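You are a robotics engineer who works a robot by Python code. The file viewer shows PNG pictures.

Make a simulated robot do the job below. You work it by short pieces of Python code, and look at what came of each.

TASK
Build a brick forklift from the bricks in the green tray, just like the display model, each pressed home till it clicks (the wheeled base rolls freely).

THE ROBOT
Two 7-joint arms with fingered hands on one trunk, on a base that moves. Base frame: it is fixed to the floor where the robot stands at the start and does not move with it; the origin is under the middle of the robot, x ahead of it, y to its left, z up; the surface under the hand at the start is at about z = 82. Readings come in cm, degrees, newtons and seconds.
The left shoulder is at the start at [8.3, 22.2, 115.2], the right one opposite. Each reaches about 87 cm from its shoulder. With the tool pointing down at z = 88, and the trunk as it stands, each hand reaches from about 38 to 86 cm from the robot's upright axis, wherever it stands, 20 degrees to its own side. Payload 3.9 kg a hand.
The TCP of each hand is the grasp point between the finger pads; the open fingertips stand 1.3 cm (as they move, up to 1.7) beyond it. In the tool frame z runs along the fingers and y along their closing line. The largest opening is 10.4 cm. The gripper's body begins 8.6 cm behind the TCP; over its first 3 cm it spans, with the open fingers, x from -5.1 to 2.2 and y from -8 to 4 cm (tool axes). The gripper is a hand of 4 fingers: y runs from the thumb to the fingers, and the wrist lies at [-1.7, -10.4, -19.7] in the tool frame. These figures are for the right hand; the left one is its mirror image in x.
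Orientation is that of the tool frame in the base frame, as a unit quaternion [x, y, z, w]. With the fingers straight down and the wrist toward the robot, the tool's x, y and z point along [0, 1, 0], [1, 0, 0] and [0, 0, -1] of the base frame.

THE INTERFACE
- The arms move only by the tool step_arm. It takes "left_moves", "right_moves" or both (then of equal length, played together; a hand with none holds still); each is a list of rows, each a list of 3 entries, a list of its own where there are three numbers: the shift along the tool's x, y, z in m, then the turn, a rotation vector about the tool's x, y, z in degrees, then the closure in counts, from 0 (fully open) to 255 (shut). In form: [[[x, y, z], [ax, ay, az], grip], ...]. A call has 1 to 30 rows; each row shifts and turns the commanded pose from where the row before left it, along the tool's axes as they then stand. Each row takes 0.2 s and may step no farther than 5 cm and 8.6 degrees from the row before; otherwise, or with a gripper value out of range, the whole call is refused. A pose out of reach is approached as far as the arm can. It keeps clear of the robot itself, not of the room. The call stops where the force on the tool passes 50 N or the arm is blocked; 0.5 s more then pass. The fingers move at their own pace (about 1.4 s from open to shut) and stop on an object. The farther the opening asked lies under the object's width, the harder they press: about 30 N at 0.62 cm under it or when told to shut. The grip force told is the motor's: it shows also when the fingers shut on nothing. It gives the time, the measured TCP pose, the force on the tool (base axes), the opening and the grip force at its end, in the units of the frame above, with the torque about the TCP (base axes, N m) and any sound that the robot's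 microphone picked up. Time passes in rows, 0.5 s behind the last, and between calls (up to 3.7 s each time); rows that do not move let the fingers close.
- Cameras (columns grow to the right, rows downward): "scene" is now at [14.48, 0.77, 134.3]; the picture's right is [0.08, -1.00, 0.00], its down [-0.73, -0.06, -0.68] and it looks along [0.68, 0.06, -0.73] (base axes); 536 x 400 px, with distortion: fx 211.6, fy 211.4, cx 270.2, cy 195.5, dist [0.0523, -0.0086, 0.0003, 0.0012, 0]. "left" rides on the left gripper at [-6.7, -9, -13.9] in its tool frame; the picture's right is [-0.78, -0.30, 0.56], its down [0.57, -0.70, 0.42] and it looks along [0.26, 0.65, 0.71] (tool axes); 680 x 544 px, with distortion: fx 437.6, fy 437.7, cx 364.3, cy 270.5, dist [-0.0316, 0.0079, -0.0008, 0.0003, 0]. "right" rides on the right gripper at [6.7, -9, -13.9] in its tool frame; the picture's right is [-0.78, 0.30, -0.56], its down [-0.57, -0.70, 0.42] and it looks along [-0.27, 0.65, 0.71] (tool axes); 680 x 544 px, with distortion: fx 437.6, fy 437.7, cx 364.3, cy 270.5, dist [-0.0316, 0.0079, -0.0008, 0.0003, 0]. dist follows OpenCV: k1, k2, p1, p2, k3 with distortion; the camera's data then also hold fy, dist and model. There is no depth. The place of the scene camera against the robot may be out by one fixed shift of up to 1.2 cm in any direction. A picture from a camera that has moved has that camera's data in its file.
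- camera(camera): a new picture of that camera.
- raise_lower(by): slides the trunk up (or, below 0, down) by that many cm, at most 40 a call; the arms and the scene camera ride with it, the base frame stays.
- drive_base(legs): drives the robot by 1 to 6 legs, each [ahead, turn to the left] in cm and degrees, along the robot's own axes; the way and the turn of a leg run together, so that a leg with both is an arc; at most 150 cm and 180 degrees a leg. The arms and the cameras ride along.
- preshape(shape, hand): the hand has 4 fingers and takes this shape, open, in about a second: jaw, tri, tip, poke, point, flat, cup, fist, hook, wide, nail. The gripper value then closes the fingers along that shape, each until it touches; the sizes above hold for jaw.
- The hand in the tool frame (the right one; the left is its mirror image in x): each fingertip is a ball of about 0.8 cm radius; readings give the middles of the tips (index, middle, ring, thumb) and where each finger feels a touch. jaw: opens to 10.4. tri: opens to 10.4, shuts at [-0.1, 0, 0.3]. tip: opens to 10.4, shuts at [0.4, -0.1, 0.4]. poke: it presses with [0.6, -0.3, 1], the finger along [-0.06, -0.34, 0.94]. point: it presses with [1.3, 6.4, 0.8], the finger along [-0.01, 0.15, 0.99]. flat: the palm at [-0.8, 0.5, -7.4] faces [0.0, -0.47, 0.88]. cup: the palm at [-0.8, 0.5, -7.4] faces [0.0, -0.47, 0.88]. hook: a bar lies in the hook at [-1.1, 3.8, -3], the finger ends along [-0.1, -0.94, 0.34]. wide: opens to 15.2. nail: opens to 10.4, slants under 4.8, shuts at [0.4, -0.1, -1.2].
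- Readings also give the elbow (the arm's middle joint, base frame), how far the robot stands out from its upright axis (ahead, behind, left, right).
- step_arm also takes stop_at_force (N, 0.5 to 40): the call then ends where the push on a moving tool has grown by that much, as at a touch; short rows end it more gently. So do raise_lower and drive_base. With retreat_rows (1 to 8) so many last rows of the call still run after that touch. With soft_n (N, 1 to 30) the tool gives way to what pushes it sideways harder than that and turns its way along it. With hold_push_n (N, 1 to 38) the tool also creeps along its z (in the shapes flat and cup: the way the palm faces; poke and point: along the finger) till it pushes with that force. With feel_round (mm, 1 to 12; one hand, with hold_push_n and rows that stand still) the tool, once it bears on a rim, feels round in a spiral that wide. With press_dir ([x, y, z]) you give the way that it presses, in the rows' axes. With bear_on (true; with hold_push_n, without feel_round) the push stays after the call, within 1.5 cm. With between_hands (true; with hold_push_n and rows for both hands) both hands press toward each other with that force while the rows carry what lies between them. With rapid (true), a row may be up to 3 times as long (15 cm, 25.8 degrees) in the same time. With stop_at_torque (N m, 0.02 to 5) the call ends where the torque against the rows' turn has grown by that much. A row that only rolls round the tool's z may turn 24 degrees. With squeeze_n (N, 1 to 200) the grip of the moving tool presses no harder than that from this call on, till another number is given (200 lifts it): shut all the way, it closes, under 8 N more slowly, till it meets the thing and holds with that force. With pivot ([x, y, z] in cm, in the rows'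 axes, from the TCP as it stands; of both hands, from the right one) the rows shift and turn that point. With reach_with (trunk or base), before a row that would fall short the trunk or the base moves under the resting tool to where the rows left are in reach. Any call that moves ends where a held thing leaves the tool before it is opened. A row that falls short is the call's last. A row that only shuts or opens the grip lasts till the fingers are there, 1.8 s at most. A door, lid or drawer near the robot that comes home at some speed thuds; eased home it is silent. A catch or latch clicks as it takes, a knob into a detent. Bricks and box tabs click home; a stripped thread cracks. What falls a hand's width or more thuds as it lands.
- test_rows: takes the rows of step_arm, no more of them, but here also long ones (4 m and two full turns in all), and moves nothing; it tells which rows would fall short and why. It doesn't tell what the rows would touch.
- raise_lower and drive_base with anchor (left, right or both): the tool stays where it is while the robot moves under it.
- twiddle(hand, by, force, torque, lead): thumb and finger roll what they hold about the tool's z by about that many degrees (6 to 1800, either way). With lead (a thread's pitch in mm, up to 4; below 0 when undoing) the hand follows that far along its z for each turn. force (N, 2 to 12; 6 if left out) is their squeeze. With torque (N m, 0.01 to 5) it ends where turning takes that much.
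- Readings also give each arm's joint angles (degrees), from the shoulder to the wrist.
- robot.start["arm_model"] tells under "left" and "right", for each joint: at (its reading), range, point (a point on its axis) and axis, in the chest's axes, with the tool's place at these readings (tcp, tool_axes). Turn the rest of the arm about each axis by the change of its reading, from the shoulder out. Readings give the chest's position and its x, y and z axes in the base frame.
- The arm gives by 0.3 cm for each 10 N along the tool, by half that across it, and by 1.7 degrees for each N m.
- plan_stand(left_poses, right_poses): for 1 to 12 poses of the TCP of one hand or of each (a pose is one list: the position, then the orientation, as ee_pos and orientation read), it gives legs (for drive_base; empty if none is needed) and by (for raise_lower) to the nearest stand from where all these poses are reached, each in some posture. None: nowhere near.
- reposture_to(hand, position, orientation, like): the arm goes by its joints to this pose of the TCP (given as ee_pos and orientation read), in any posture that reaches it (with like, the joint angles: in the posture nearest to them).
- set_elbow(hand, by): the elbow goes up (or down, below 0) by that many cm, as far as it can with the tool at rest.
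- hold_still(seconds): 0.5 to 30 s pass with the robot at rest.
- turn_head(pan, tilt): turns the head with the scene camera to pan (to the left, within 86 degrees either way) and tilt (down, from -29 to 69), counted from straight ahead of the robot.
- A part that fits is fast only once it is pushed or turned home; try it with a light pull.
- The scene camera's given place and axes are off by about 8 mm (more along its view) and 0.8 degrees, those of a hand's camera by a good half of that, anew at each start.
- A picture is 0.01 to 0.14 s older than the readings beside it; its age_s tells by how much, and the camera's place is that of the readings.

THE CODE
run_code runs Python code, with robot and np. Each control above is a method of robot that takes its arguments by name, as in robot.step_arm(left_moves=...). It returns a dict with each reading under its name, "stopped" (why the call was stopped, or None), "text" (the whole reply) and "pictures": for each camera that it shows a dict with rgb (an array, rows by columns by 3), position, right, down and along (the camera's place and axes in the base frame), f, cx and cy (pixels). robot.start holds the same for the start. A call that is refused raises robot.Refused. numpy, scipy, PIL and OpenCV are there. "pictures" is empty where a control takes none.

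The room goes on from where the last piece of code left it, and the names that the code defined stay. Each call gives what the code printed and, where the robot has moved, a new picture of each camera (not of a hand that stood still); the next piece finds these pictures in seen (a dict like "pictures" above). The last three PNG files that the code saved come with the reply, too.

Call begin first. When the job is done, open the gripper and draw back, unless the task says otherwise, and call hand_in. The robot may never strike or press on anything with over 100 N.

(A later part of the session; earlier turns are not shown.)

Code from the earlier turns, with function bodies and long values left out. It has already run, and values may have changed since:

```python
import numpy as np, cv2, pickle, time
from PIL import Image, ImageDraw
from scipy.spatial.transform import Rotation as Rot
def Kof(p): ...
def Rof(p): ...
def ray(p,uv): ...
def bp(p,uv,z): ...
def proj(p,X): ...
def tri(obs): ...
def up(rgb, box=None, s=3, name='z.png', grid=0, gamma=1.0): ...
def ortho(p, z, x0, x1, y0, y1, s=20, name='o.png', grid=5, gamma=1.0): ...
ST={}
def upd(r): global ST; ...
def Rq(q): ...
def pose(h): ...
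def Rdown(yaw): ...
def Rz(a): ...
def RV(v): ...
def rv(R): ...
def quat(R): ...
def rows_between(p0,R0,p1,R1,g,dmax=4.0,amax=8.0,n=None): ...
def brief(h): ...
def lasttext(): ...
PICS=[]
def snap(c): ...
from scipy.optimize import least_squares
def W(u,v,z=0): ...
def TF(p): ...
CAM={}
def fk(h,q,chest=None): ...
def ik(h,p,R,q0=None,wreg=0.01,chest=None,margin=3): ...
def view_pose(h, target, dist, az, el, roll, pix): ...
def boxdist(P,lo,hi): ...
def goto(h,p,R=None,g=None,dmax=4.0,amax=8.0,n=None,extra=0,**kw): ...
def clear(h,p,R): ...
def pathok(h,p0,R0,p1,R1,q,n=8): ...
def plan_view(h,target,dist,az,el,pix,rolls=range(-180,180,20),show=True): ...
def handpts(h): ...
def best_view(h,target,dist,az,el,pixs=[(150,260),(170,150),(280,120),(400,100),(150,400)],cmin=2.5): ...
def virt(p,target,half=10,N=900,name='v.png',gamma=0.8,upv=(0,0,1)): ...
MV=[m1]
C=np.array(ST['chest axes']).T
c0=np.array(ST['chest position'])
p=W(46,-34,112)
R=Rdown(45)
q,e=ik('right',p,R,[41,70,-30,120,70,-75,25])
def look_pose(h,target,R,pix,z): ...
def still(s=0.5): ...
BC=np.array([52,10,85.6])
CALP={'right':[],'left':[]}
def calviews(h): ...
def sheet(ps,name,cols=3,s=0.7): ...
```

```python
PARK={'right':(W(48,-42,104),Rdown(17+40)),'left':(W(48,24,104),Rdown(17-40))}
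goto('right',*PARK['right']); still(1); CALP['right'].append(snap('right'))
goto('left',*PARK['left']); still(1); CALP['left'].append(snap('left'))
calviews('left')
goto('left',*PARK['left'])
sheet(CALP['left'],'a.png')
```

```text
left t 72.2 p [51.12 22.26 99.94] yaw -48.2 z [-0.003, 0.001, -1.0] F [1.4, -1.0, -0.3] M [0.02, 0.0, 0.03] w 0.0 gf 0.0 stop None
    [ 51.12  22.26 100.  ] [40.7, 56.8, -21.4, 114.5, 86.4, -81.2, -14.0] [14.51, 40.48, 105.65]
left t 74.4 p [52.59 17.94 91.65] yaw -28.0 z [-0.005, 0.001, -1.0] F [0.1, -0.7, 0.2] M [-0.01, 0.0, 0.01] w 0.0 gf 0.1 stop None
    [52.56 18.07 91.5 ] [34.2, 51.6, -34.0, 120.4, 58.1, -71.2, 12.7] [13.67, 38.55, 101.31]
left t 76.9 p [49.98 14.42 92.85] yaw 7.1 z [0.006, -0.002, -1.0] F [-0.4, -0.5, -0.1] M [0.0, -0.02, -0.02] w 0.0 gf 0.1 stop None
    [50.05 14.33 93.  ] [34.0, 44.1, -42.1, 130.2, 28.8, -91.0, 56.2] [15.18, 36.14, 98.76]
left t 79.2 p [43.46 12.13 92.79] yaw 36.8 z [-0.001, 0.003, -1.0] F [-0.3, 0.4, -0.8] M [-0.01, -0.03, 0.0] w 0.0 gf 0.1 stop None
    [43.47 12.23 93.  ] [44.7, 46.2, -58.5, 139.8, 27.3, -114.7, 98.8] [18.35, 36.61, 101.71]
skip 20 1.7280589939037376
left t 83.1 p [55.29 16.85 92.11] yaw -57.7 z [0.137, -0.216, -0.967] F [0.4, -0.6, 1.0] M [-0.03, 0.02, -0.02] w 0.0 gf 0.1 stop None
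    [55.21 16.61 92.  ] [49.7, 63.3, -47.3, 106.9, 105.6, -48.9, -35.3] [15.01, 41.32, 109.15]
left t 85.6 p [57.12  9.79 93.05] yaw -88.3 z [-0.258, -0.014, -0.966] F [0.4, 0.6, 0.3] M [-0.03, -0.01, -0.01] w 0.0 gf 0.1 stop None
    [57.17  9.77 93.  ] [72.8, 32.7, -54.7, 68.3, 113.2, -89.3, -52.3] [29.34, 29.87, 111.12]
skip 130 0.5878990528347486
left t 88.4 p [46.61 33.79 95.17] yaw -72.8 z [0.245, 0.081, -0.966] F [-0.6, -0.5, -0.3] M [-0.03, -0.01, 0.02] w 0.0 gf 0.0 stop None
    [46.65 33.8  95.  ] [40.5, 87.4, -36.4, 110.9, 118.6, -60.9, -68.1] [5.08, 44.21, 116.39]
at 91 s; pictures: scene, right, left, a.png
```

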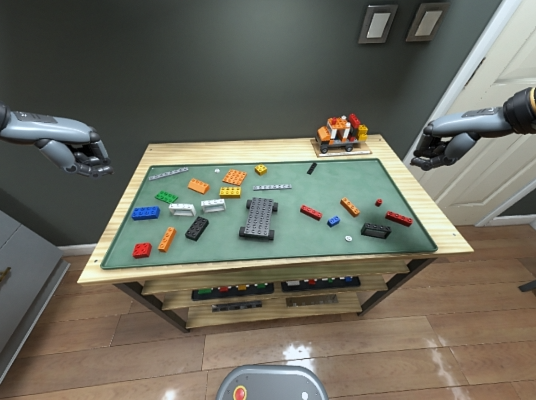

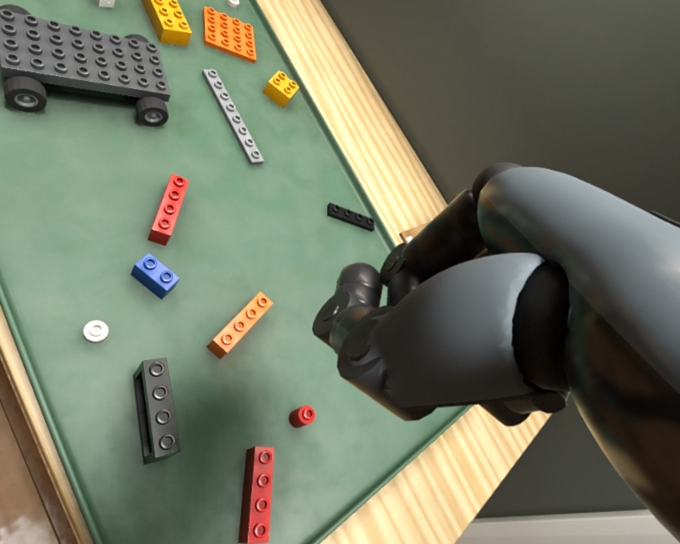

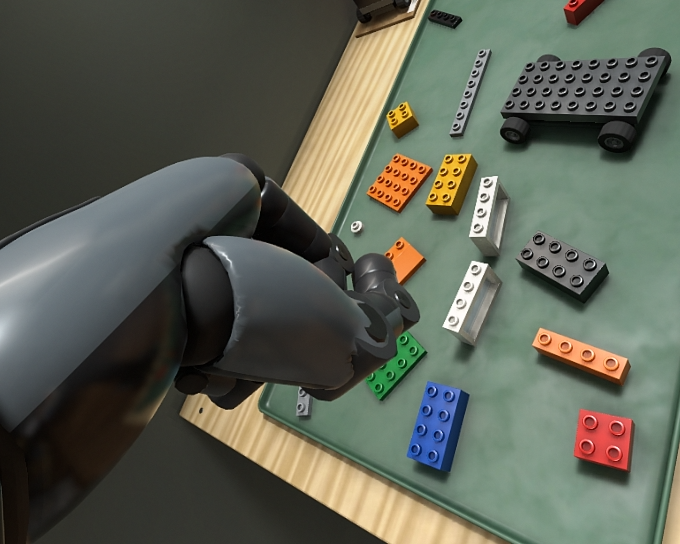

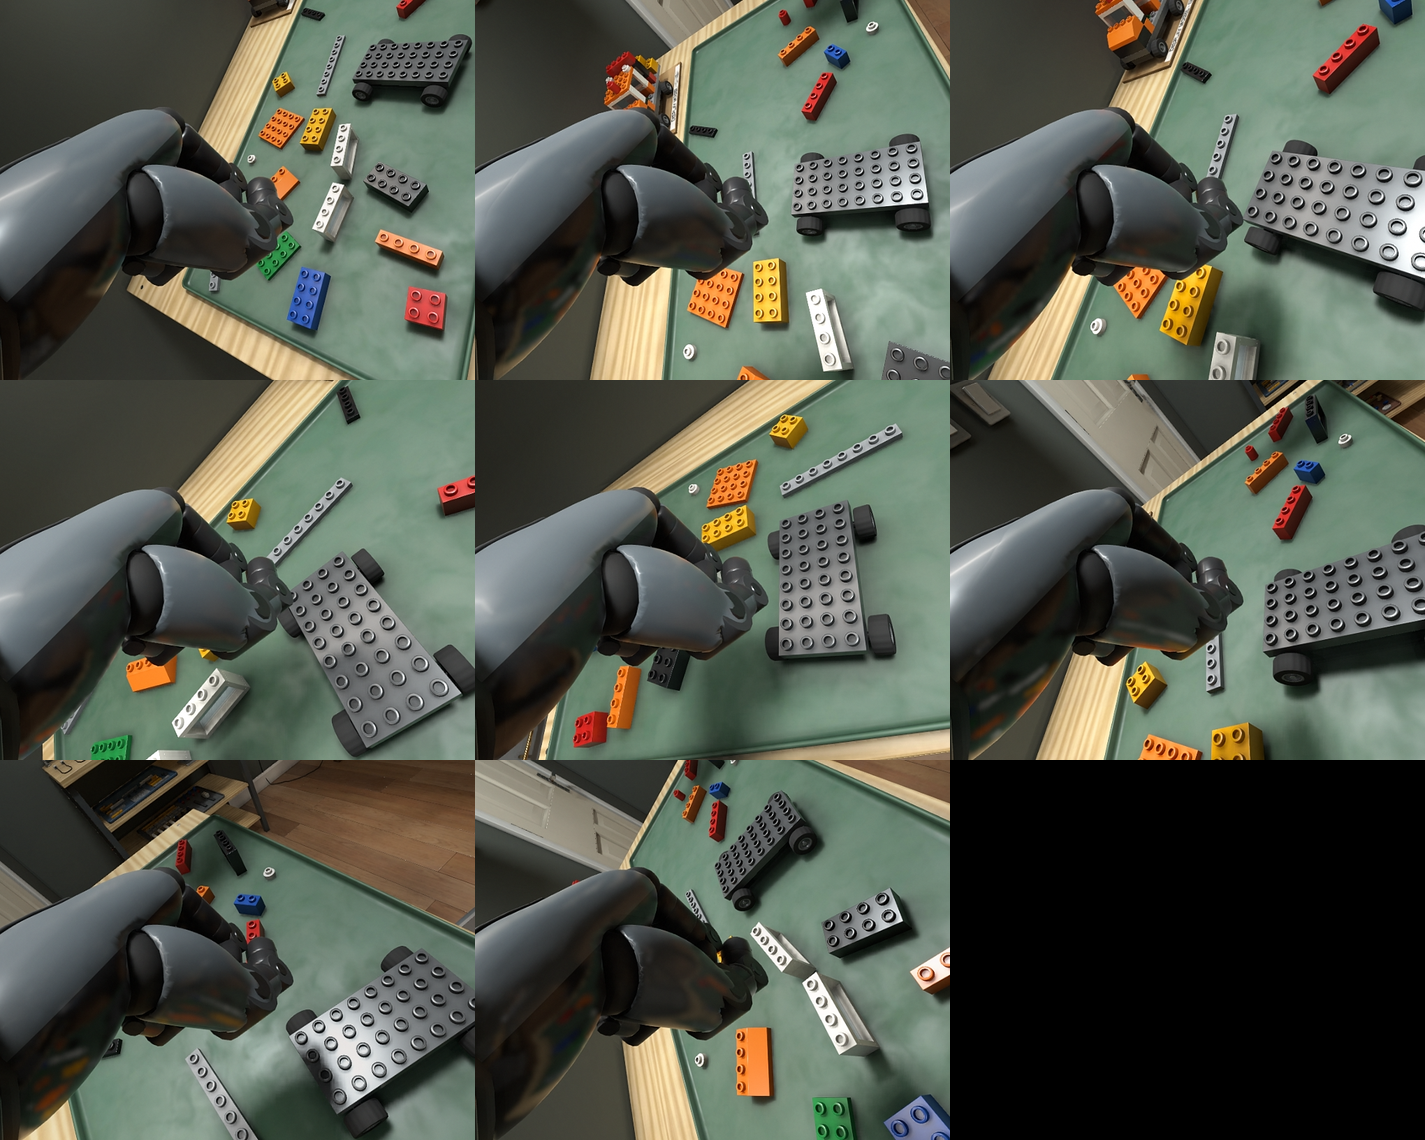

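```python
up(CALP['right'][1]['rgb'],(0,160,280,420),4,'a.png',grid=20,gamma=0.8)
ortho(CALP['right'][3],85.6,42,62,1,19,50,'b.png',grid=1,gamma=0.8)
ortho(CALP['left'][4],85.6,42,62,1,19,50,'c.png',grid=1,gamma=0.8)
```

```text
at 91 s; pictures: a.png, b.png, c.png
```

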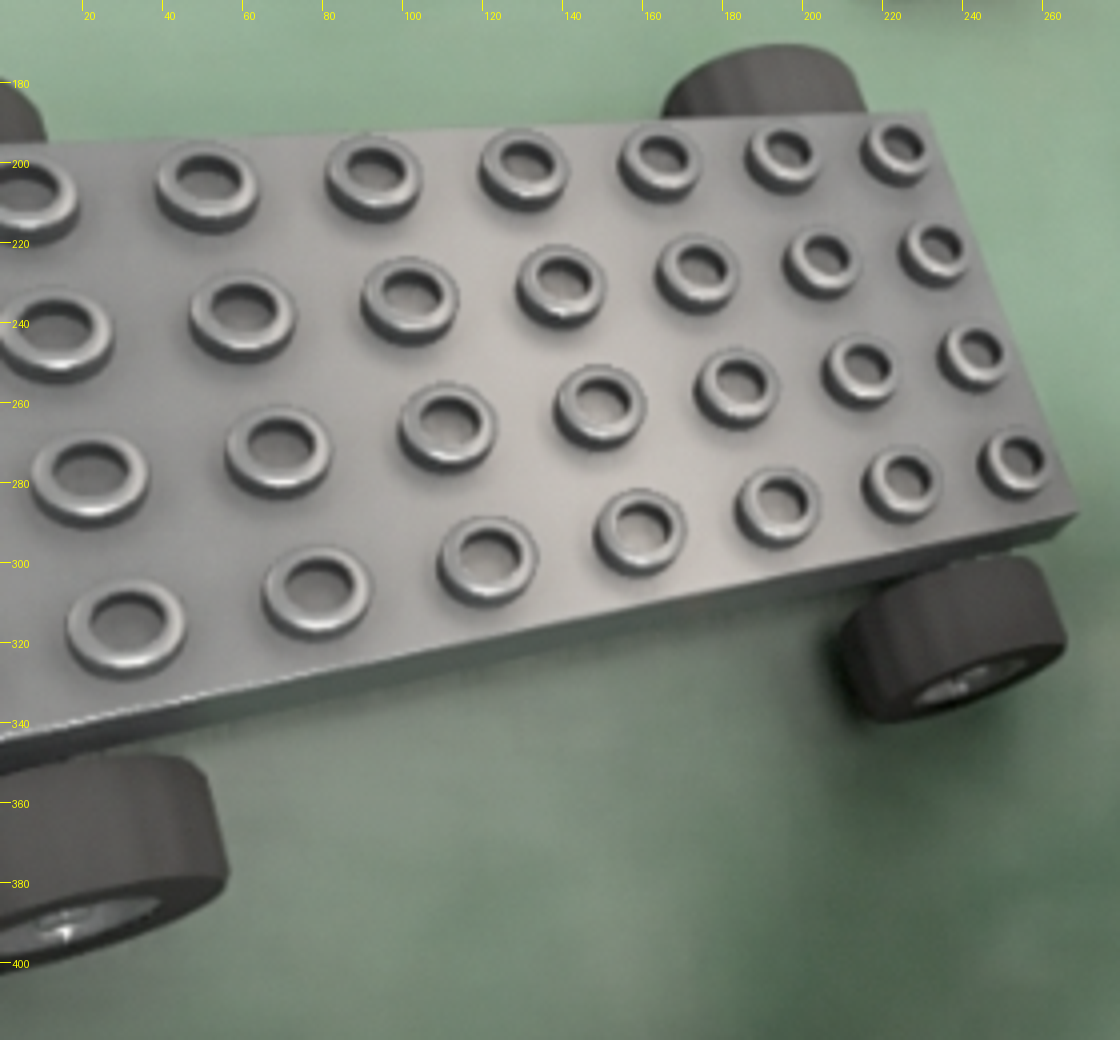

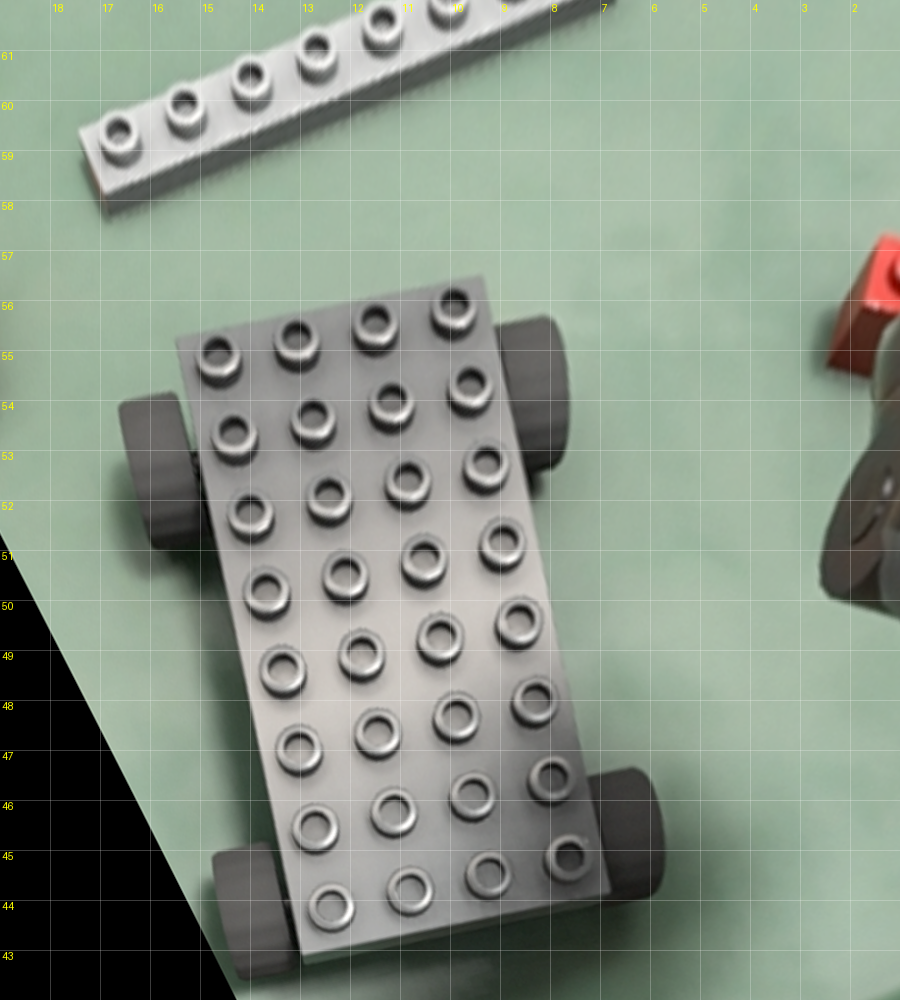

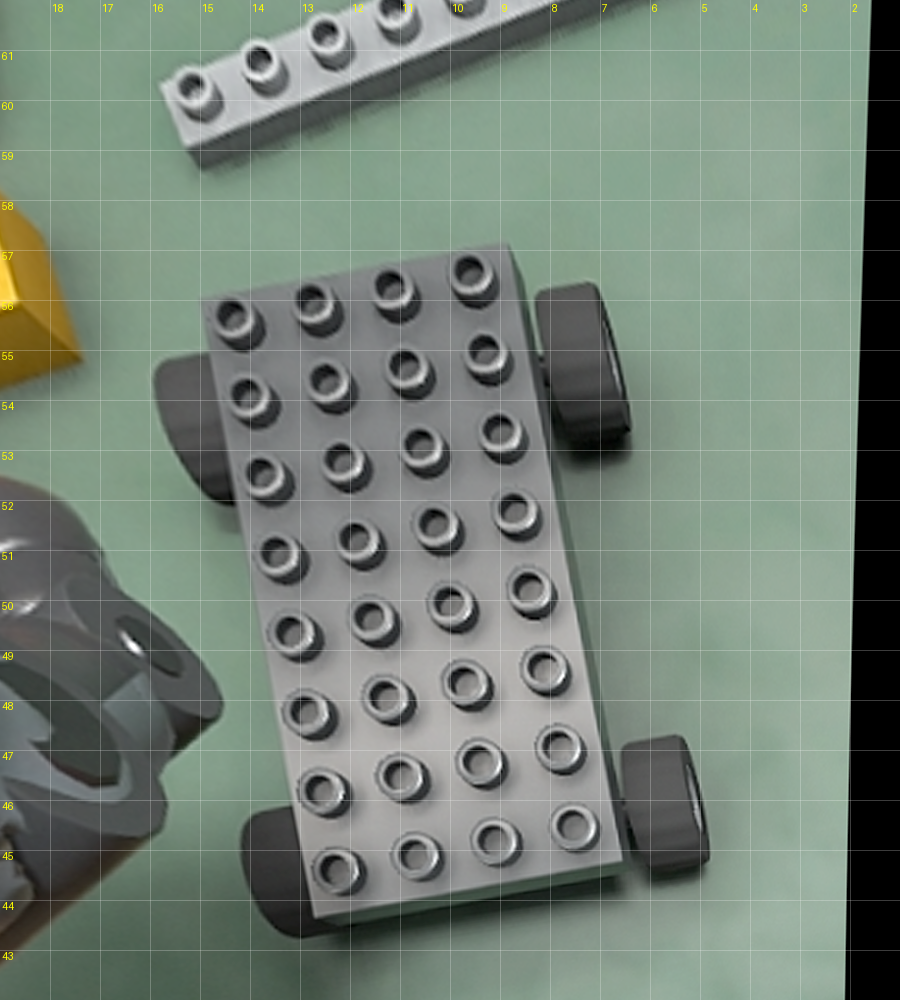

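```python
lib4 = r'''
PI=1.6; PL=0.64; SH=0.34; SR=0.48; SRI=0.30; GAP=0.01
class Model:
    def __init__(s): s.boxes=[]; s.cyls=[]; s.P=[]; s.T=[]; s.K=[]; s.N=[]; s.slopes=[]
    def line(s,a,b,step=0.2):
        a=np.array(a,float); b=np.array(b,float); L=np.linalg.norm(b-a); n=max(2,int(L/step))
        for t in (np.arange(n)+.5)/n:
            if min(t,1-t)*L<0.06: continue
            s.P.append(a+(b-a)*t); s.T.append((b-a)/L); s.K.append(0); s.N.append([0,0,0])
    def ring(s,c,r,kind,n=14):
        for a in np.arange(n)*2*np.pi/n:
            nn=np.array([np.cos(a),np.sin(a),0]); s.P.append(np.array(c)+r*nn); s.T.append([-nn[1],nn[0],0]); s.K.append(kind); s.N.append(nn)
    def box(s,lo,hi,edges=True,bottom=True):
        s.boxes.append((np.array(lo,float),np.array(hi,float)))
        if not edges: return
        c=[(lo[0],lo[1]),(hi[0],lo[1]),(hi[0],hi[1]),(lo[0],hi[1])]
        for i in range(4):
            a,b=c[i],c[(i+1)%4]
            s.line(a+(hi[2],),b+(hi[2],)); s.line(a+(lo[2],),a+(hi[2],))
            if bottom: s.line(a+(lo[2],),b+(lo[2],))
    def stud(s,x,y,z):
        s.cyls.append((x,y,z,z+SH,SR-.03))
        s.ring((x,y,z+SH),SRI,1); s.ring((x,y,z+SH-.04),SR-.015,2); s.ring((x,y,z+.01),SR,3)
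    def part(s,kind,nx,ny,h,c=(0,0,0)):
        # c: middle of the underside; h in plates
        x,y,z=c; H=h*PL; a=nx*PI/2-GAP; b=ny*PI/2-GAP
        if kind=='round':
            s.cyls.append((x,y,z,z+H,0.76)); s.ring((x,y,z+H),0.78,1,24); s.ring((x,y,z+.01),0.78,3,24); s.stud(x,y,z+H); return s
        if kind=='slope':   # studs on the +x row, falling toward -x
            lip=0.5
            s.boxes.append((np.array([x,y-b,z]),np.array([x+a,y+b,z+H])))
            for k in range(6): s.boxes.append((np.array([x-a+a*k/6,y-b,z]),np.array([x,y+b,z+lip+(H-lip)*k/6])))
            pr=[(-a,0),(a,0),(a,H),(0,H),(-a,lip)]
            for i in range(5):
                p,q=pr[i],pr[(i+1)%5]
                s.line((x+p[0],y-b,z+p[1]),(x+p[0],y+b,z+p[1]))
                for yy in(-b,b): s.line((x+p[0],y+yy,z+p[1]),(x+q[0],y+yy,z+q[1]))
            for j in range(ny): s.stud(x+PI/2,y+(j-(ny-1)/2)*PI,z+H)
            return s
        s.box((x-a,y-b,z),(x+a,y+b,z+H))
        for i in range(nx):
            for j in range(ny): s.stud(x+(i-(nx-1)/2)*PI,y+(j-(ny-1)/2)*PI,z+H)
        return s
    def done(s):
        for k in 'PTKN': setattr(s,k,np.array(getattr(s,k),float if k!='K' else int))
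        keep=np.ones(len(s.P),bool)
        for lo,hi in s.boxes: keep&=~np.all((s.P>lo+[.03,.03,-.001])&(s.P<hi-[.03,.03,.02]),axis=1)
        for k in 'PTKN': setattr(s,k,getattr(s,k)[keep])
        return s
    def hit(s,P,o,eps=0.03):
        D=o-P; L=np.linalg.norm(D,axis=1); D=D/L[:,None]; H=np.zeros(len(P),bool)
        Ds=np.where(np.abs(D)<1e-9,1e-9,D)
        for lo,hi in s.boxes:
            t0=(lo+eps-P)/Ds; t1=(hi-eps-P)/Ds
            a=np.minimum(t0,t1).max(1); b=np.maximum(t0,t1).min(1)
            H|=(b>a)&(b>0)&(a<L)
        A=np.maximum(D[:,0]**2+D[:,1]**2,1e-9)
        for x,y,z0,z1,r in s.cyls:
            dx=P[:,0]-x; dy=P[:,1]-y; B=dx*D[:,0]+dy*D[:,1]; C=dx*dx+dy*dy-r*r; q=B*B-A*C
            sq=np.sqrt(np.maximum(q,0)); a=(-B-sq)/A; b=(-B+sq)/A
            t0=(z0-P[:,2])/Ds[:,2]; t1=(z1-.06-P[:,2])/Ds[:,2]
            a=np.maximum(a,np.minimum(t0,t1)); b=np.minimum(b,np.maximum(t0,t1))
            H|=(q>0)&(b>a)&(b>0)&(a<L)
        return H
    def visible(s,o):
        D=o-s.P; D/=np.linalg.norm(D,axis=1)[:,None]; f=(s.N*D).sum(1)
        v=~s.hit(s.P,o)
        v&=~((s.K==2)&(f>0.1)); v&=~((s.K==3)&(f<0.1))
        return v
CORR={'left':np.zeros(6),'right':np.zeros(6),'scene':np.zeros(6)}
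def cc(p,corr=None):
    c=CORR[p['cam']] if corr is None else corr
    R=Rof(p); R2=R@RV(c[3:]); q=dict(p)
    q['position']=np.asarray(p['position'],float)+R@c[:3]; q['right'],q['down'],q['along']=R2.T
    return q
def fimg(p,sig=0.6):
    key='_f%g'%sig
    if key not in p: p[key]=cv2.GaussianBlur((255*(np.asarray(p['rgb'])/255.)**0.7).astype(np.float32),(0,0),sig)
    return p[key]
def samples(m,T,c,mask=None,occ=()):
    t,R=T; o=R.T@(c['position']-t); v=m.visible(o)
    idx=np.nonzero(v)[0]; X=m.P[idx]@R.T+t
    for m2,T2 in occ:
        k=~m2.hit((X-T2[0])@T2[1],T2[1].T@(c['position']-T2[0])); idx=idx[k]; X=X[k]
    cc_=(X-c['position'])@Rof(c); k=(cc_[:,2]>3)&(np.hypot(cc_[:,0],cc_[:,1])<1.8*cc_[:,2]); idx=idx[k]; X=X[k]
    if len(idx)==0: return idx,np.zeros((0,2)),np.zeros((0,2))
    u=proj(c,X); d=proj(c,X+0.02*m.T[idx]@R.T)-u; L=np.linalg.norm(d,axis=1)
    n=np.c_[-d[:,1],d[:,0]]/np.maximum(L,1e-9)[:,None]
    Hh,Ww=c['rgb'].shape[:2]
    k=(u[:,0]>4)&(u[:,0]<Ww-5)&(u[:,1]>4)&(u[:,1]<Hh-5)&(L>0.02*2)
    if mask is not None:
        ui=np.clip(u.round().astype(int),0,[Ww-1,Hh-1]); k&=~mask[ui[:,1],ui[:,0]]
    return idx[k],u[k],n[k]
def prof(img,u,n,ts):
    q=(u[:,None,:]+n[:,None,:]*ts[None,:,None]).astype(np.float32)
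    return cv2.remap(img,q[...,0],q[...,1],cv2.INTER_CUBIC,borderMode=cv2.BORDER_REPLICATE)
def search(img,u,n,k):
    ts=np.arange(-k-.5,k+.51,0.25); a=prof(img,u,n,ts)
    g=np.linalg.norm(a[:,4:]-a[:,:-4],axis=2); tt=ts[2:-2]
    pk=np.zeros_like(g,bool); pk[:,1:-1]=(g[:,1:-1]>=g[:,2:])&(g[:,1:-1]>g[:,:-2])
    sc=np.where(pk,np.minimum(g,45)*np.exp(-.5*(tt/(0.6*k))**2),0); j=np.clip(sc.argmax(1),1,len(tt)-2); i=np.arange(len(u))
    g0,g1,g2=g[i,j-1],g[i,j],g[i,j+1]; off=np.clip(0.5*(g0-g2)/np.minimum(g0-2*g1+g2,-1e-6),-.5,.5)
    w=np.where(sc.max(1)>0,np.clip((g1-5)/20,0,1),0)
    return tt[j]+off*.25,w
def escore(img,u,n):
    a=prof(img,u,n,np.array([-.8,.8])); return np.sqrt(np.minimum(np.linalg.norm(a[:,1]-a[:,0],axis=1),60))
def TT(x,y,z,yaw): return (np.array([x,y,z],float),Rz(yaw))
def tyaw(T): return np.degrees(np.arctan2(T[1][1,0],T[1][0,0]))
def tstr(T): return '[%.2f %.2f %.2f] yaw %.2f up [%.3f %.3f]'%(*T[0],tyaw(T),T[1][0,2],T[1][1,2])
def coarse(m,T,p,rng=1.0,step=0.1,yaws=(0,),occ=(),sig=1.0,axes=None):
    c=cc(p); img=fimg(p,sig); best=(-1,None)
    g=np.arange(-rng,rng+1e-6,step); a1,a2=(np.array([1.,0,0]),np.array([0,1.,0])) if axes is None else axes
    for dy in yaws:
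        T1=(T[0],T[1]@Rz(dy)); idx,u,n=samples(m,T1,c,p.get('mask'),occ)
        if len(idx)<10: continue
        if len(idx)>500: k=np.random.RandomState(0).choice(len(idx),500,replace=False); idx,u,n=idx[k],u[k],n[k]
        X=m.P[idx]@T1[1].T+T1[0]; J1=(proj(c,X+.5*a1)-proj(c,X-.5*a1)); J2=(proj(c,X+.5*a2)-proj(c,X-.5*a2))
        for a in g:
            U=(u[None]+a*J1[None]+g[:,None,None]*J2[None]).reshape(-1,2)
            s=escore(img,U,np.tile(n,(len(g),1))).reshape(len(g),-1).mean(1); j=s.argmax()
            if s[j]>best[0]: best=(s[j],(T1[0]+a*a1+g[j]*a2,T1[1]))
    return best[1],best[0]
def match(m,T,p,k,occ=(),c=None):
    c=cc(p) if c is None else c
    idx,u,n=samples(m,T,c,p.get('mask'),occ)
    if len(idx)==0: return m.P[idx],u,n,np.zeros(0)
    t,w=search(fimg(p),u,n,k)
    return m.P[idx],u+n*t[:,None],n,w
def fit(m,T,ps,dof=(0,1,5),ks=(3,2,1.5,1.2),occ=(),prior=None,quiet=False):
    dof=list(dof); cs=[cc(p) for p in ps]; T0=T
    def mk(x):
        d=np.zeros(6); d[dof]=x; return (T0[0]+d[:3],RV(d[3:])@T0[1])
    x=np.zeros(len(dof))
    for k in ks:
        M=[match(m,mk(x),p,k,occ,c) for p,c in zip(ps,cs)]
        def f(x):
            t,R=mk(x); r=[((proj(c,P@R.T+t)-u)*n).sum(1)*np.sqrt(w) for c,(P,u,n,w) in zip(cs,M) if len(P)]
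            if prior is not None: r.append(np.tile(x/np.asarray(prior)*0.3,10))
            return np.concatenate(r)
        s=least_squares(f,x,loss='cauchy',f_scale=k/4,diff_step=None,x_scale=1.0,max_nfev=15); x=s.x
    w=np.concatenate([a[3] for a in M]); r=s.fun[:len(w)]; good=(w>.3)&(np.abs(r)<0.6)
    if not quiet: print('  fit',tstr(mk(x)),'n',len(w),'good %.2f'%good.mean())
    return mk(x)
def overlay(p,items,name='o.png',s=4,pad=25,box=None,gamma=0.8):
    c=cc(p); U=[samples(m,T,c,p.get('mask'),[o for o in items if o[0] is not m])[1] for m,T in items]; A=np.concatenate(U)
    Hh,Ww=p['rgb'].shape[:2]
    if box is None:
        box=(max(0,int(A[:,0].min())-pad),max(0,int(A[:,1].min())-pad),min(Ww,int(A[:,0].max())+pad),min(Hh,int(A[:,1].max())+pad)) if len(A) else (0,0,Ww,Hh)
    s=min(s,1100/max(box[2]-box[0],box[3]-box[1]))
    im=up(p['rgb'],box,s,None,gamma=gamma); d=ImageDraw.Draw(im)
    for u,col in zip(U,[(0,255,255),(255,0,255),(255,255,0)]*20):
        for x,y in u:
            X=(x-box[0]+.5)*s; Y=(y-box[1]+.5)*s; d.ellipse([X-1,Y-1,X+.5,Y+.5],fill=col)
    if name: im.save(name)
    return np.asarray(im)
def polymask(pts):
    a=np.zeros((544,680),np.uint8); cv2.fillPoly(a,[np.array(pts,np.int32)],1); return a>0
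'''
open('lib4.py','w').write(lib4); exec(lib4)
FM={'right':polymask([(305,330),(335,262),(380,250),(490,155),(680,190),(680,544),(620,544),(560,425),(400,430),(340,385)]),
    'left':polymask([(428,320),(392,245),(345,235),(235,145),(0,215),(0,544),(70,544),(180,410),(330,400),(395,370)])}
for h in CALP:
    for p in CALP[h]: p['mask']=FM[h]
def basemodel():
    m=Model(); m.box((-6.39,-3.19,-0.64),(6.39,3.19,0),bottom=False)
    for i in range(8):
        for j in range(4): m.stud((i-3.5)*PI,(j-1.5)*PI,0)
    return m
MB=basemodel().done()
BT={}
for h,T0 in (('right',TT(49.7,11.2,85.6,11.3)),('left',TT(50.4,10.9,85.6,10.5))):
    for i,p in enumerate(CALP[h]):
        T,s=coarse(MB,T0,p,0.8,0.08,yaws=(-1,0,1)); T=fit(MB,T,[p],dof=range(6)); BT[h,i]=T
sheet([overlay(CALP[h][i],[(MB,BT[h,i])],None,s=2) for h,i in [('right',0),('right',1),('right',4),('left',2),('left',3),('left',7)]],'a.png',3,1)
```

```text
fit [49.92 10.60 85.36] yaw 11.63 up [-0.001 0.003] n 1091 good 0.76
  fit [49.73 10.50 85.42] yaw 11.69 up [0.006 0.006] n 909 good 0.74
  fit [49.79 10.74 85.53] yaw 11.61 up [-0.002 0.002] n 1045 good 0.75
  fit [49.72 11.12 85.31] yaw 11.67 up [-0.019 -0.016] n 1094 good 0.47
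  fit [50.15 10.47 85.35] yaw 11.79 up [0.009 0.002] n 1001 good 0.54
  fit [50.30 10.61 85.46] yaw 11.66 up [0.001 0.001] n 1092 good 0.82
  fit [49.69 11.97 85.33] yaw 11.94 up [0.002 0.002] n 1071 good 0.41
  fit [49.66 10.52 85.37] yaw 11.60 up [0.003 0.002] n 1040 good 0.55
  fit [50.00 10.64 85.22] yaw 10.42 up [0.003 -0.002] n 1093 good 0.68
  fit [50.00 10.62 85.47] yaw 10.40 up [-0.000 -0.003] n 1093 good 0.84
  fit [50.27 10.61 85.53] yaw 10.55 up [0.003 -0.007] n 942 good 0.83
  fit [50.31 10.74 85.18] yaw 10.16 up [-0.041 0.025] n 1052 good 0.55
  fit [50.39 10.84 85.45] yaw 10.14 up [-0.029 0.024] n 1093 good 0.56
  fit [50.16 10.62 85.51] yaw 10.42 up [-0.003 -0.001] n 918 good 0.78
  fit [49.77 10.67 85.45] yaw 10.46 up [0.000 -0.003] n 1047 good 0.80
  fit [49.86 10.57 85.23] yaw 10.15 up [0.000 0.003] n 1069 good 0.63
at 91 s; pictures: a.png
```

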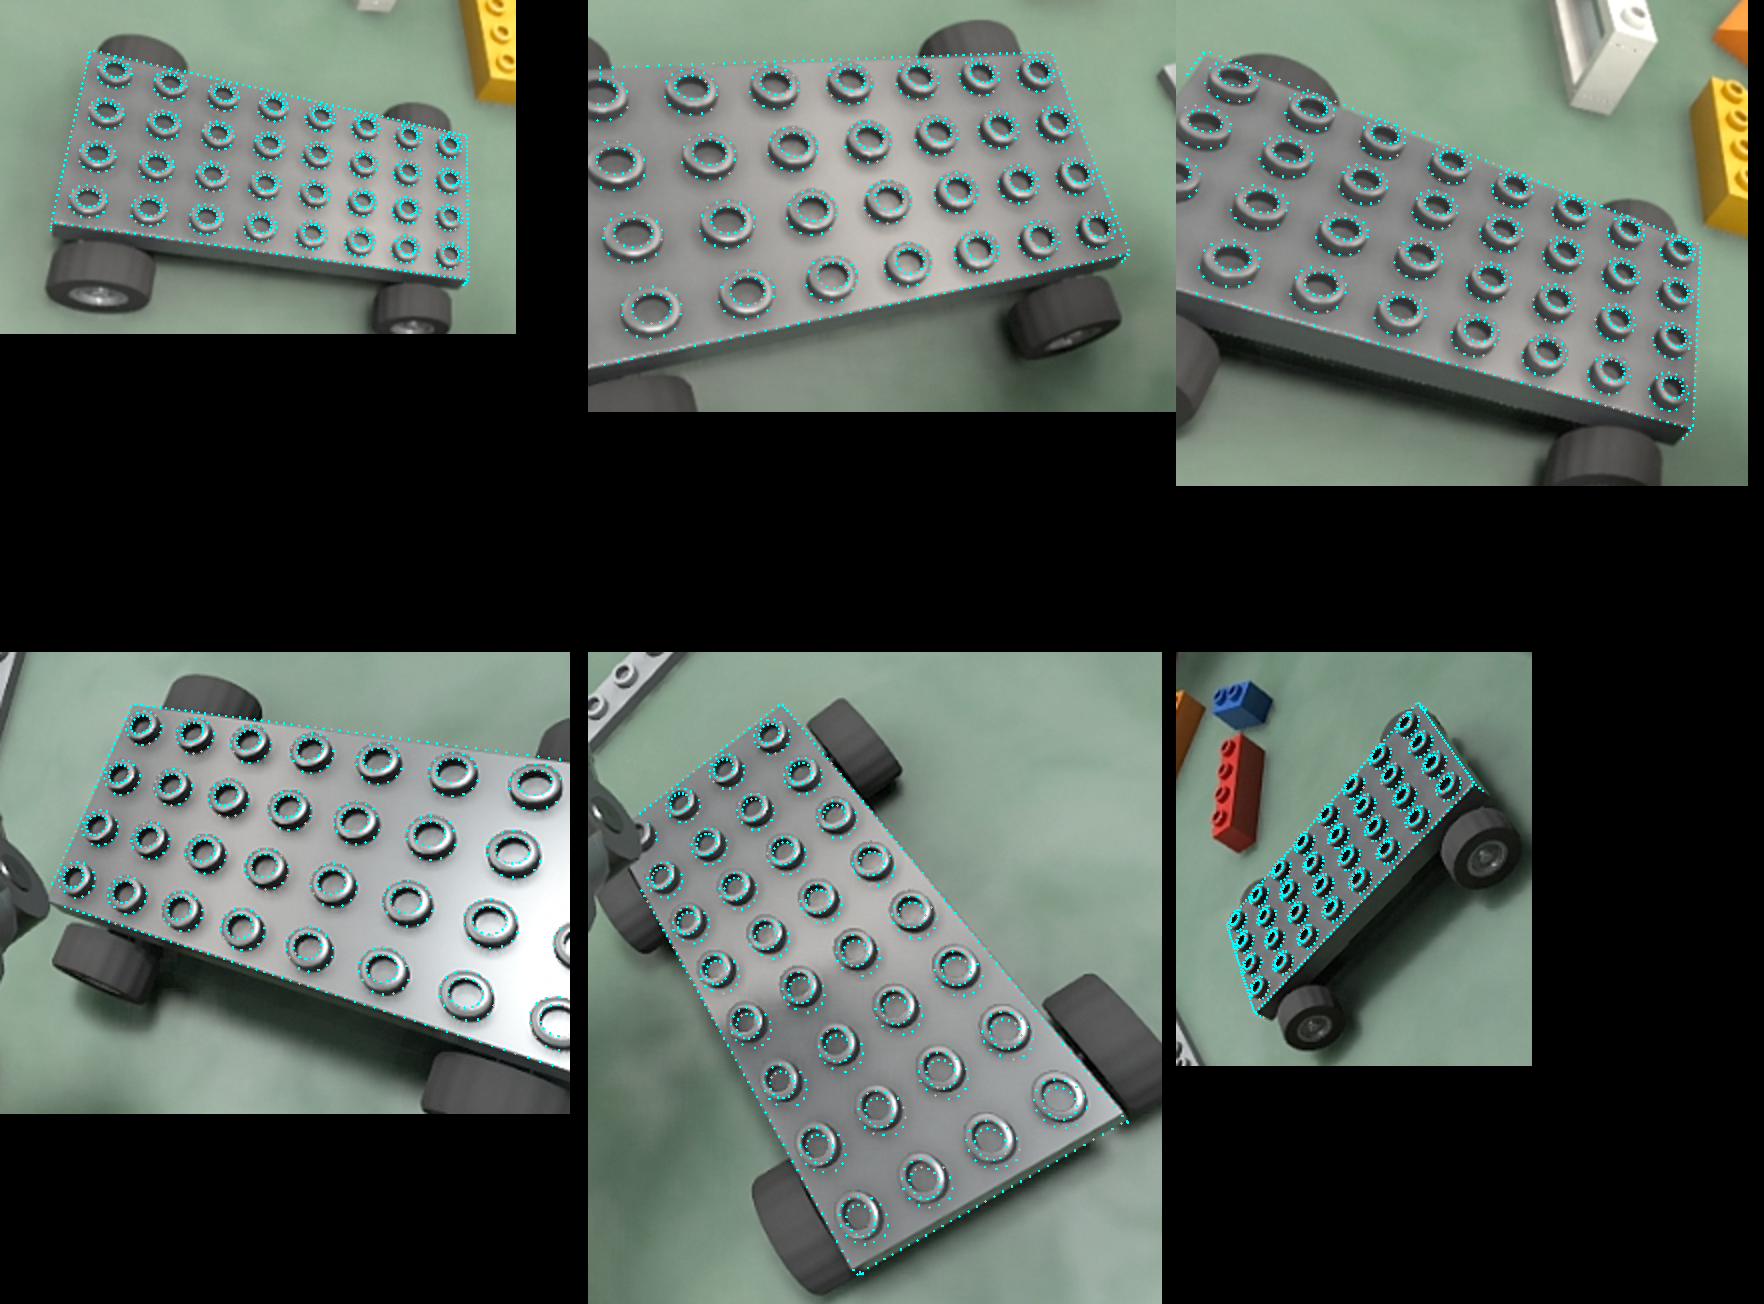

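```python
BT={}
for h,T0 in (('right',TT(49.9,10.6,85.4,11.65)),('left',TT(50.1,10.65,85.45,10.45))):
    for i,p in enumerate(CALP[h]):
        best=None
        for dz in(-.15,0,.15):
            T,s=coarse(MB,(T0[0]+[0,0,dz],T0[1]),p,0.56,0.07,sig=0.6)
            if best is None or s>best[0]: best=(s,T)
        T=fit(MB,best[1],[p],dof=(0,1,2,5),ks=(2,1.5,1.2),quiet=True); BT[h,i]=fit(MB,T,[p],dof=range(6),ks=(1.5,1.2))
MM={k:match(MB,BT[k],CALP[k[0]][k[1]],1.2) for k in BT}
def fcal(x):
    T=TT(*x[12:16]); r=[]
    for (h,i),(P,u,n,w) in MM.items():
        c=cc(CALP[h][i],x[:6] if h=='right' else x[6:12])
        r.append(((proj(c,P@T[1].T+T[0])-u)*n).sum(1)*np.sqrt(w))
    return np.concatenate(r)
s=least_squares(fcal,np.r_[np.zeros(12),50,10.6,85.4,11],loss='soft_l1',f_scale=.5)
print(s.x[:6],s.x[6:12],s.x[12:],np.sqrt(np.mean(s.fun**2)))
CORR['right']=s.x[:6].copy(); CORR['left']=s.x[6:12].copy(); TB=TT(*s.x[12:16])
for (h,i) in BT:
    p=CALP[h][i]; T,_=coarse(MB,TB,p,0.3,0.05,sig=0.6); print(h,i,end=''); fit(MB,T,[p],dof=(0,1,2,5),ks=(2,1.5,1.2))
```

```text
fit [49.92 10.60 85.36] yaw 11.63 up [-0.001 0.002] n 1092 good 0.76
  fit [49.73 10.50 85.42] yaw 11.69 up [0.006 0.006] n 909 good 0.75
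  fit [49.79 10.74 85.53] yaw 11.61 up [-0.002 0.002] n 1045 good 0.75
  fit [49.81 11.14 85.44] yaw 11.73 up [0.003 -0.006] n 1094 good 0.77
  fit [50.15 10.50 85.30] yaw 11.66 up [0.002 0.002] n 1003 good 0.65
  fit [50.30 10.61 85.46] yaw 11.66 up [0.001 0.001] n 1092 good 0.82
  fit [50.01 10.45 85.30] yaw 11.73 up [0.001 0.001] n 1077 good 0.60
  fit [49.66 10.52 85.38] yaw 11.63 up [0.003 0.001] n 1039 good 0.54
  fit [50.00 10.64 85.22] yaw 10.44 up [0.003 -0.002] n 1093 good 0.67
  fit [50.00 10.62 85.47] yaw 10.40 up [-0.000 -0.003] n 1093 good 0.84
  fit [50.27 10.61 85.53] yaw 10.55 up [0.003 -0.007] n 942 good 0.83
  fit [50.43 10.73 85.27] yaw 10.41 up [-0.005 0.004] n 1050 good 0.76
  fit [50.53 10.90 85.38] yaw 10.50 up [0.001 0.002] n 1092 good 0.80
  fit [50.16 10.62 85.51] yaw 10.42 up [-0.003 -0.001] n 918 good 0.78
  fit [49.77 10.67 85.45] yaw 10.46 up [0.000 -0.003] n 1047 good 0.80
  fit [49.88 10.53 85.20] yaw 10.15 up [0.000 0.004] n 1069 good 0.65
[ 0.19 -0.44  0.05 -0.49  0.19  0.64] [-0.06  0.46 -0.17  0.26 -0.34 -0.46] [50.15 10.95 85.55 10.79] 1.120433135616312
right 0  fit [50.12 10.97 85.59] yaw 10.77 up [0.000 0.000] n 1092 good 0.76
right 1  fit [49.99 10.85 85.62] yaw 10.70 up [0.000 0.000] n 909 good 0.71
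right 2  fit [50.12 10.88 85.77] yaw 10.81 up [0.000 0.000] n 1045 good 0.74
right 3  fit [50.19 11.05 85.66] yaw 10.88 up [0.000 0.000] n 1093 good 0.74
right 4  fit [50.19 10.82 85.63] yaw 10.68 up [0.000 0.000] n 1003 good 0.65
right 5  fit [50.21 10.94 85.70] yaw 10.84 up [0.000 0.000] n 1092 good 0.80
right 6  fit [50.18 10.85 85.55] yaw 10.76 up [0.000 0.000] n 1077 good 0.62
right 7  fit [50.22 10.95 85.58] yaw 10.47 up [0.000 0.000] n 1039 good 0.54
left 0  fit [50.06 11.05 85.57] yaw 10.67 up [0.000 0.000] n 1092 good 0.68
left 1  fit [50.12 10.94 85.63] yaw 10.66 up [0.000 0.000] n 1093 good 0.84
left 2  fit [50.19 10.96 85.61] yaw 10.81 up [0.000 0.000] n 941 good 0.83
left 3  fit [50.13 10.94 85.40] yaw 10.89 up [0.000 0.000] n 1049 good 0.72
left 4  fit [50.15 10.98 85.52] yaw 10.92 up [0.000 0.000] n 1093 good 0.80
left 5  fit [50.26 10.98 85.53] yaw 10.62 up [0.000 0.000] n 917 good 0.78
left 6  fit [50.02 10.90 85.43] yaw 10.94 up [0.000 0.000] n 1045 good 0.79
left 7  fit [50.10 10.88 85.58] yaw 10.49 up [0.000 0.000] n 1068 good 0.62
at 91 s; pictures: none, as the robot has not moved
```

```python
for h in('right','left'):
    ps=CALP[h]+(MV if h=='right' else [])
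    cs=np.array([p['tcp'][1].T@(p['position']-p['tcp'][0]) for p in ps]); Rm=Rot.from_matrix([p['tcp'][1].T@Rof(p) for p in ps]).mean().as_matrix()
    print(h,cs.mean(0),cs.std(0),Rm.round(4).tolist(),np.std([rv(p['tcp'][1].T@Rof(p)@Rm.T) for p in ps],0))
    for i,p in enumerate(CALP[h]):
        T,_=coarse(MB,TB,p,0.3,0.05,sig=0.6); T=fit(MB,T,[p],dof=(0,1,2,5),ks=(2,1.5,1.2),quiet=True)
        print(T[0]-TB[0], p['tcp'][1]@(cs[i]-cs.mean(0)), '%.2f %.2f'%(tyaw(T)-tyaw(TB),rv(Rof(p)@Rm.T@p['tcp'][1].T)[2]))
```

```text
right [  6.72  -8.91 -13.82] [0.11 0.09 0.11] [[-0.7756, -0.5727, -0.2654], [0.296, -0.7013, 0.6485], [-0.5575, 0.4244, 0.7134]] [0.06 0.1  0.08]
[-0.03  0.02  0.04] [ 0.01  0.08 -0.18] -0.02 0.06
[-0.16 -0.1   0.07] [-0.13 -0.06  0.01] -0.08 0.02
[-0.03 -0.06  0.22] [0.06 0.01 0.18] 0.02 -0.08
[0.04 0.1  0.11] [0.14 0.07 0.03] 0.09 0.04
[ 0.04 -0.13  0.07] [ 0.1  -0.05 -0.15] -0.10 0.15
[ 0.06 -0.01  0.15] [ 0.15  0.09 -0.05] 0.05 0.00
[ 0.03 -0.09  0.  ] [0.01 0.   0.09] -0.02 -0.14
[ 0.07 -0.    0.03] [-0.01 -0.03  0.06] -0.32 -0.15
left [ -6.67  -8.85 -13.91] [0.05 0.08 0.08] [[-0.776, 0.5721, 0.2654], [-0.2955, -0.7016, 0.6484], [0.5572, 0.4248, 0.7135]] [0.11 0.07 0.13]
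[-0.09  0.11  0.02] [ 0.06  0.04 -0.11] -0.12 -0.06
[-0.03 -0.    0.07] [-0.11  0.15  0.04] -0.13 -0.22
[0.04 0.01 0.06] [-0.01 -0.   -0.04] 0.02 0.18
[-0.02 -0.01 -0.16] [ 0.01 -0.01 -0.06] 0.11 -0.01
[-0.    0.03 -0.03] [0.08 0.07 0.16] 0.13 0.12
[ 0.11  0.03 -0.02] [0.07 0.04 0.07] -0.17 -0.14
[-0.13 -0.05 -0.13] [-0.09  0.   -0.01] 0.16 0.13
[-0.05 -0.07  0.03] [-0.04 -0.04 -0.04] -0.29 -0.09
at 91 s; pictures: none, as the robot has not moved
```

```python
lib5 = r'''
def _o(M): u,s,vt=np.linalg.svd(np.array(M)); return u@vt
CAM['right']=(np.array([6.7,-8.89,-13.86]),_o([[-0.7758,-0.5724,-0.2654],[0.2958,-0.7014,0.6485],[-0.5574,0.4246,0.7135]]))
CAM['left']=(np.array([-6.7,-8.89,-13.86]),_o([[-0.7758,0.5724,0.2654],[-0.2958,-0.7014,0.6485],[0.5574,0.4246,0.7135]]))
def fuse(p):
    if p['cam']=='scene' or 'tool' in p: return p
    c,Rc=CAM[p['cam']]; t,R=p['tcp']; R2=Rof(p)@Rc.T; Rm=R@RV(0.5*rv(R.T@R2))
    pos=0.5*(np.asarray(p['position'],float)+t+Rm@c)
    p['raw']=(p['position'],Rof(p)); p['tool']=(pos-Rm@c,Rm); p['position']=pos; p['right'],p['down'],p['along']=(Rm@Rc).T
    return p
def snap(c):
    r=robot.camera(camera=c); p=dict(r['pictures'][c]); p['cam']=c; p['id']=len(PICS)
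    if c!='scene':
        p['tcp']=pose(c); p['tips']=np.array(ST[c+'_fingertips']); p['shape']=ST[c+'_shape']; fuse(p)
        if p['shape']=='fist': p['mask']=FM[c]
    PICS.append(p); return p
'''
open('lib5.py','w').write(lib5); exec(lib5)
for p in PICS: fuse(p)
SPEC={'black24':('box',2,4,3),'slope':('slope',2,4,3),'orangeL':('box',1,4,3),'orangeR':('box',1,4,3),'black14':('box',1,4,1),
 'winA':('box',1,4,6),'winB':('box',1,4,6),'winK':('box',1,4,6),'forkC':('box',1,8,1),'forkL':('box',1,8,1),'blue12':('box',1,2,3),'green':('box',2,4,1),
 'roof':('box',4,4,1),'redround':('round',1,1,3),'whiteL':('round',1,1,1),'whiteR':('round',1,1,1),'redA':('box',1,4,3),'redB':('box',1,4,3),
 'yellow24':('box',2,4,3),'yellow22':('box',2,2,3),'blue24':('box',2,4,3),'red22':('box',2,2,3)}
MD={k:Model().part(*v).done() for k,v in SPEC.items()}
ortho(cc(CALP['left'][0]),83.5,28,78,12,56,22,'a.png',grid=2,gamma=0.8)
ortho(cc(CALP['right'][7]),83.5,44,84,-34,20,22,'b.png',grid=2,gamma=0.8)
```

```text
at 91 s; pictures: a.png, b.png
```

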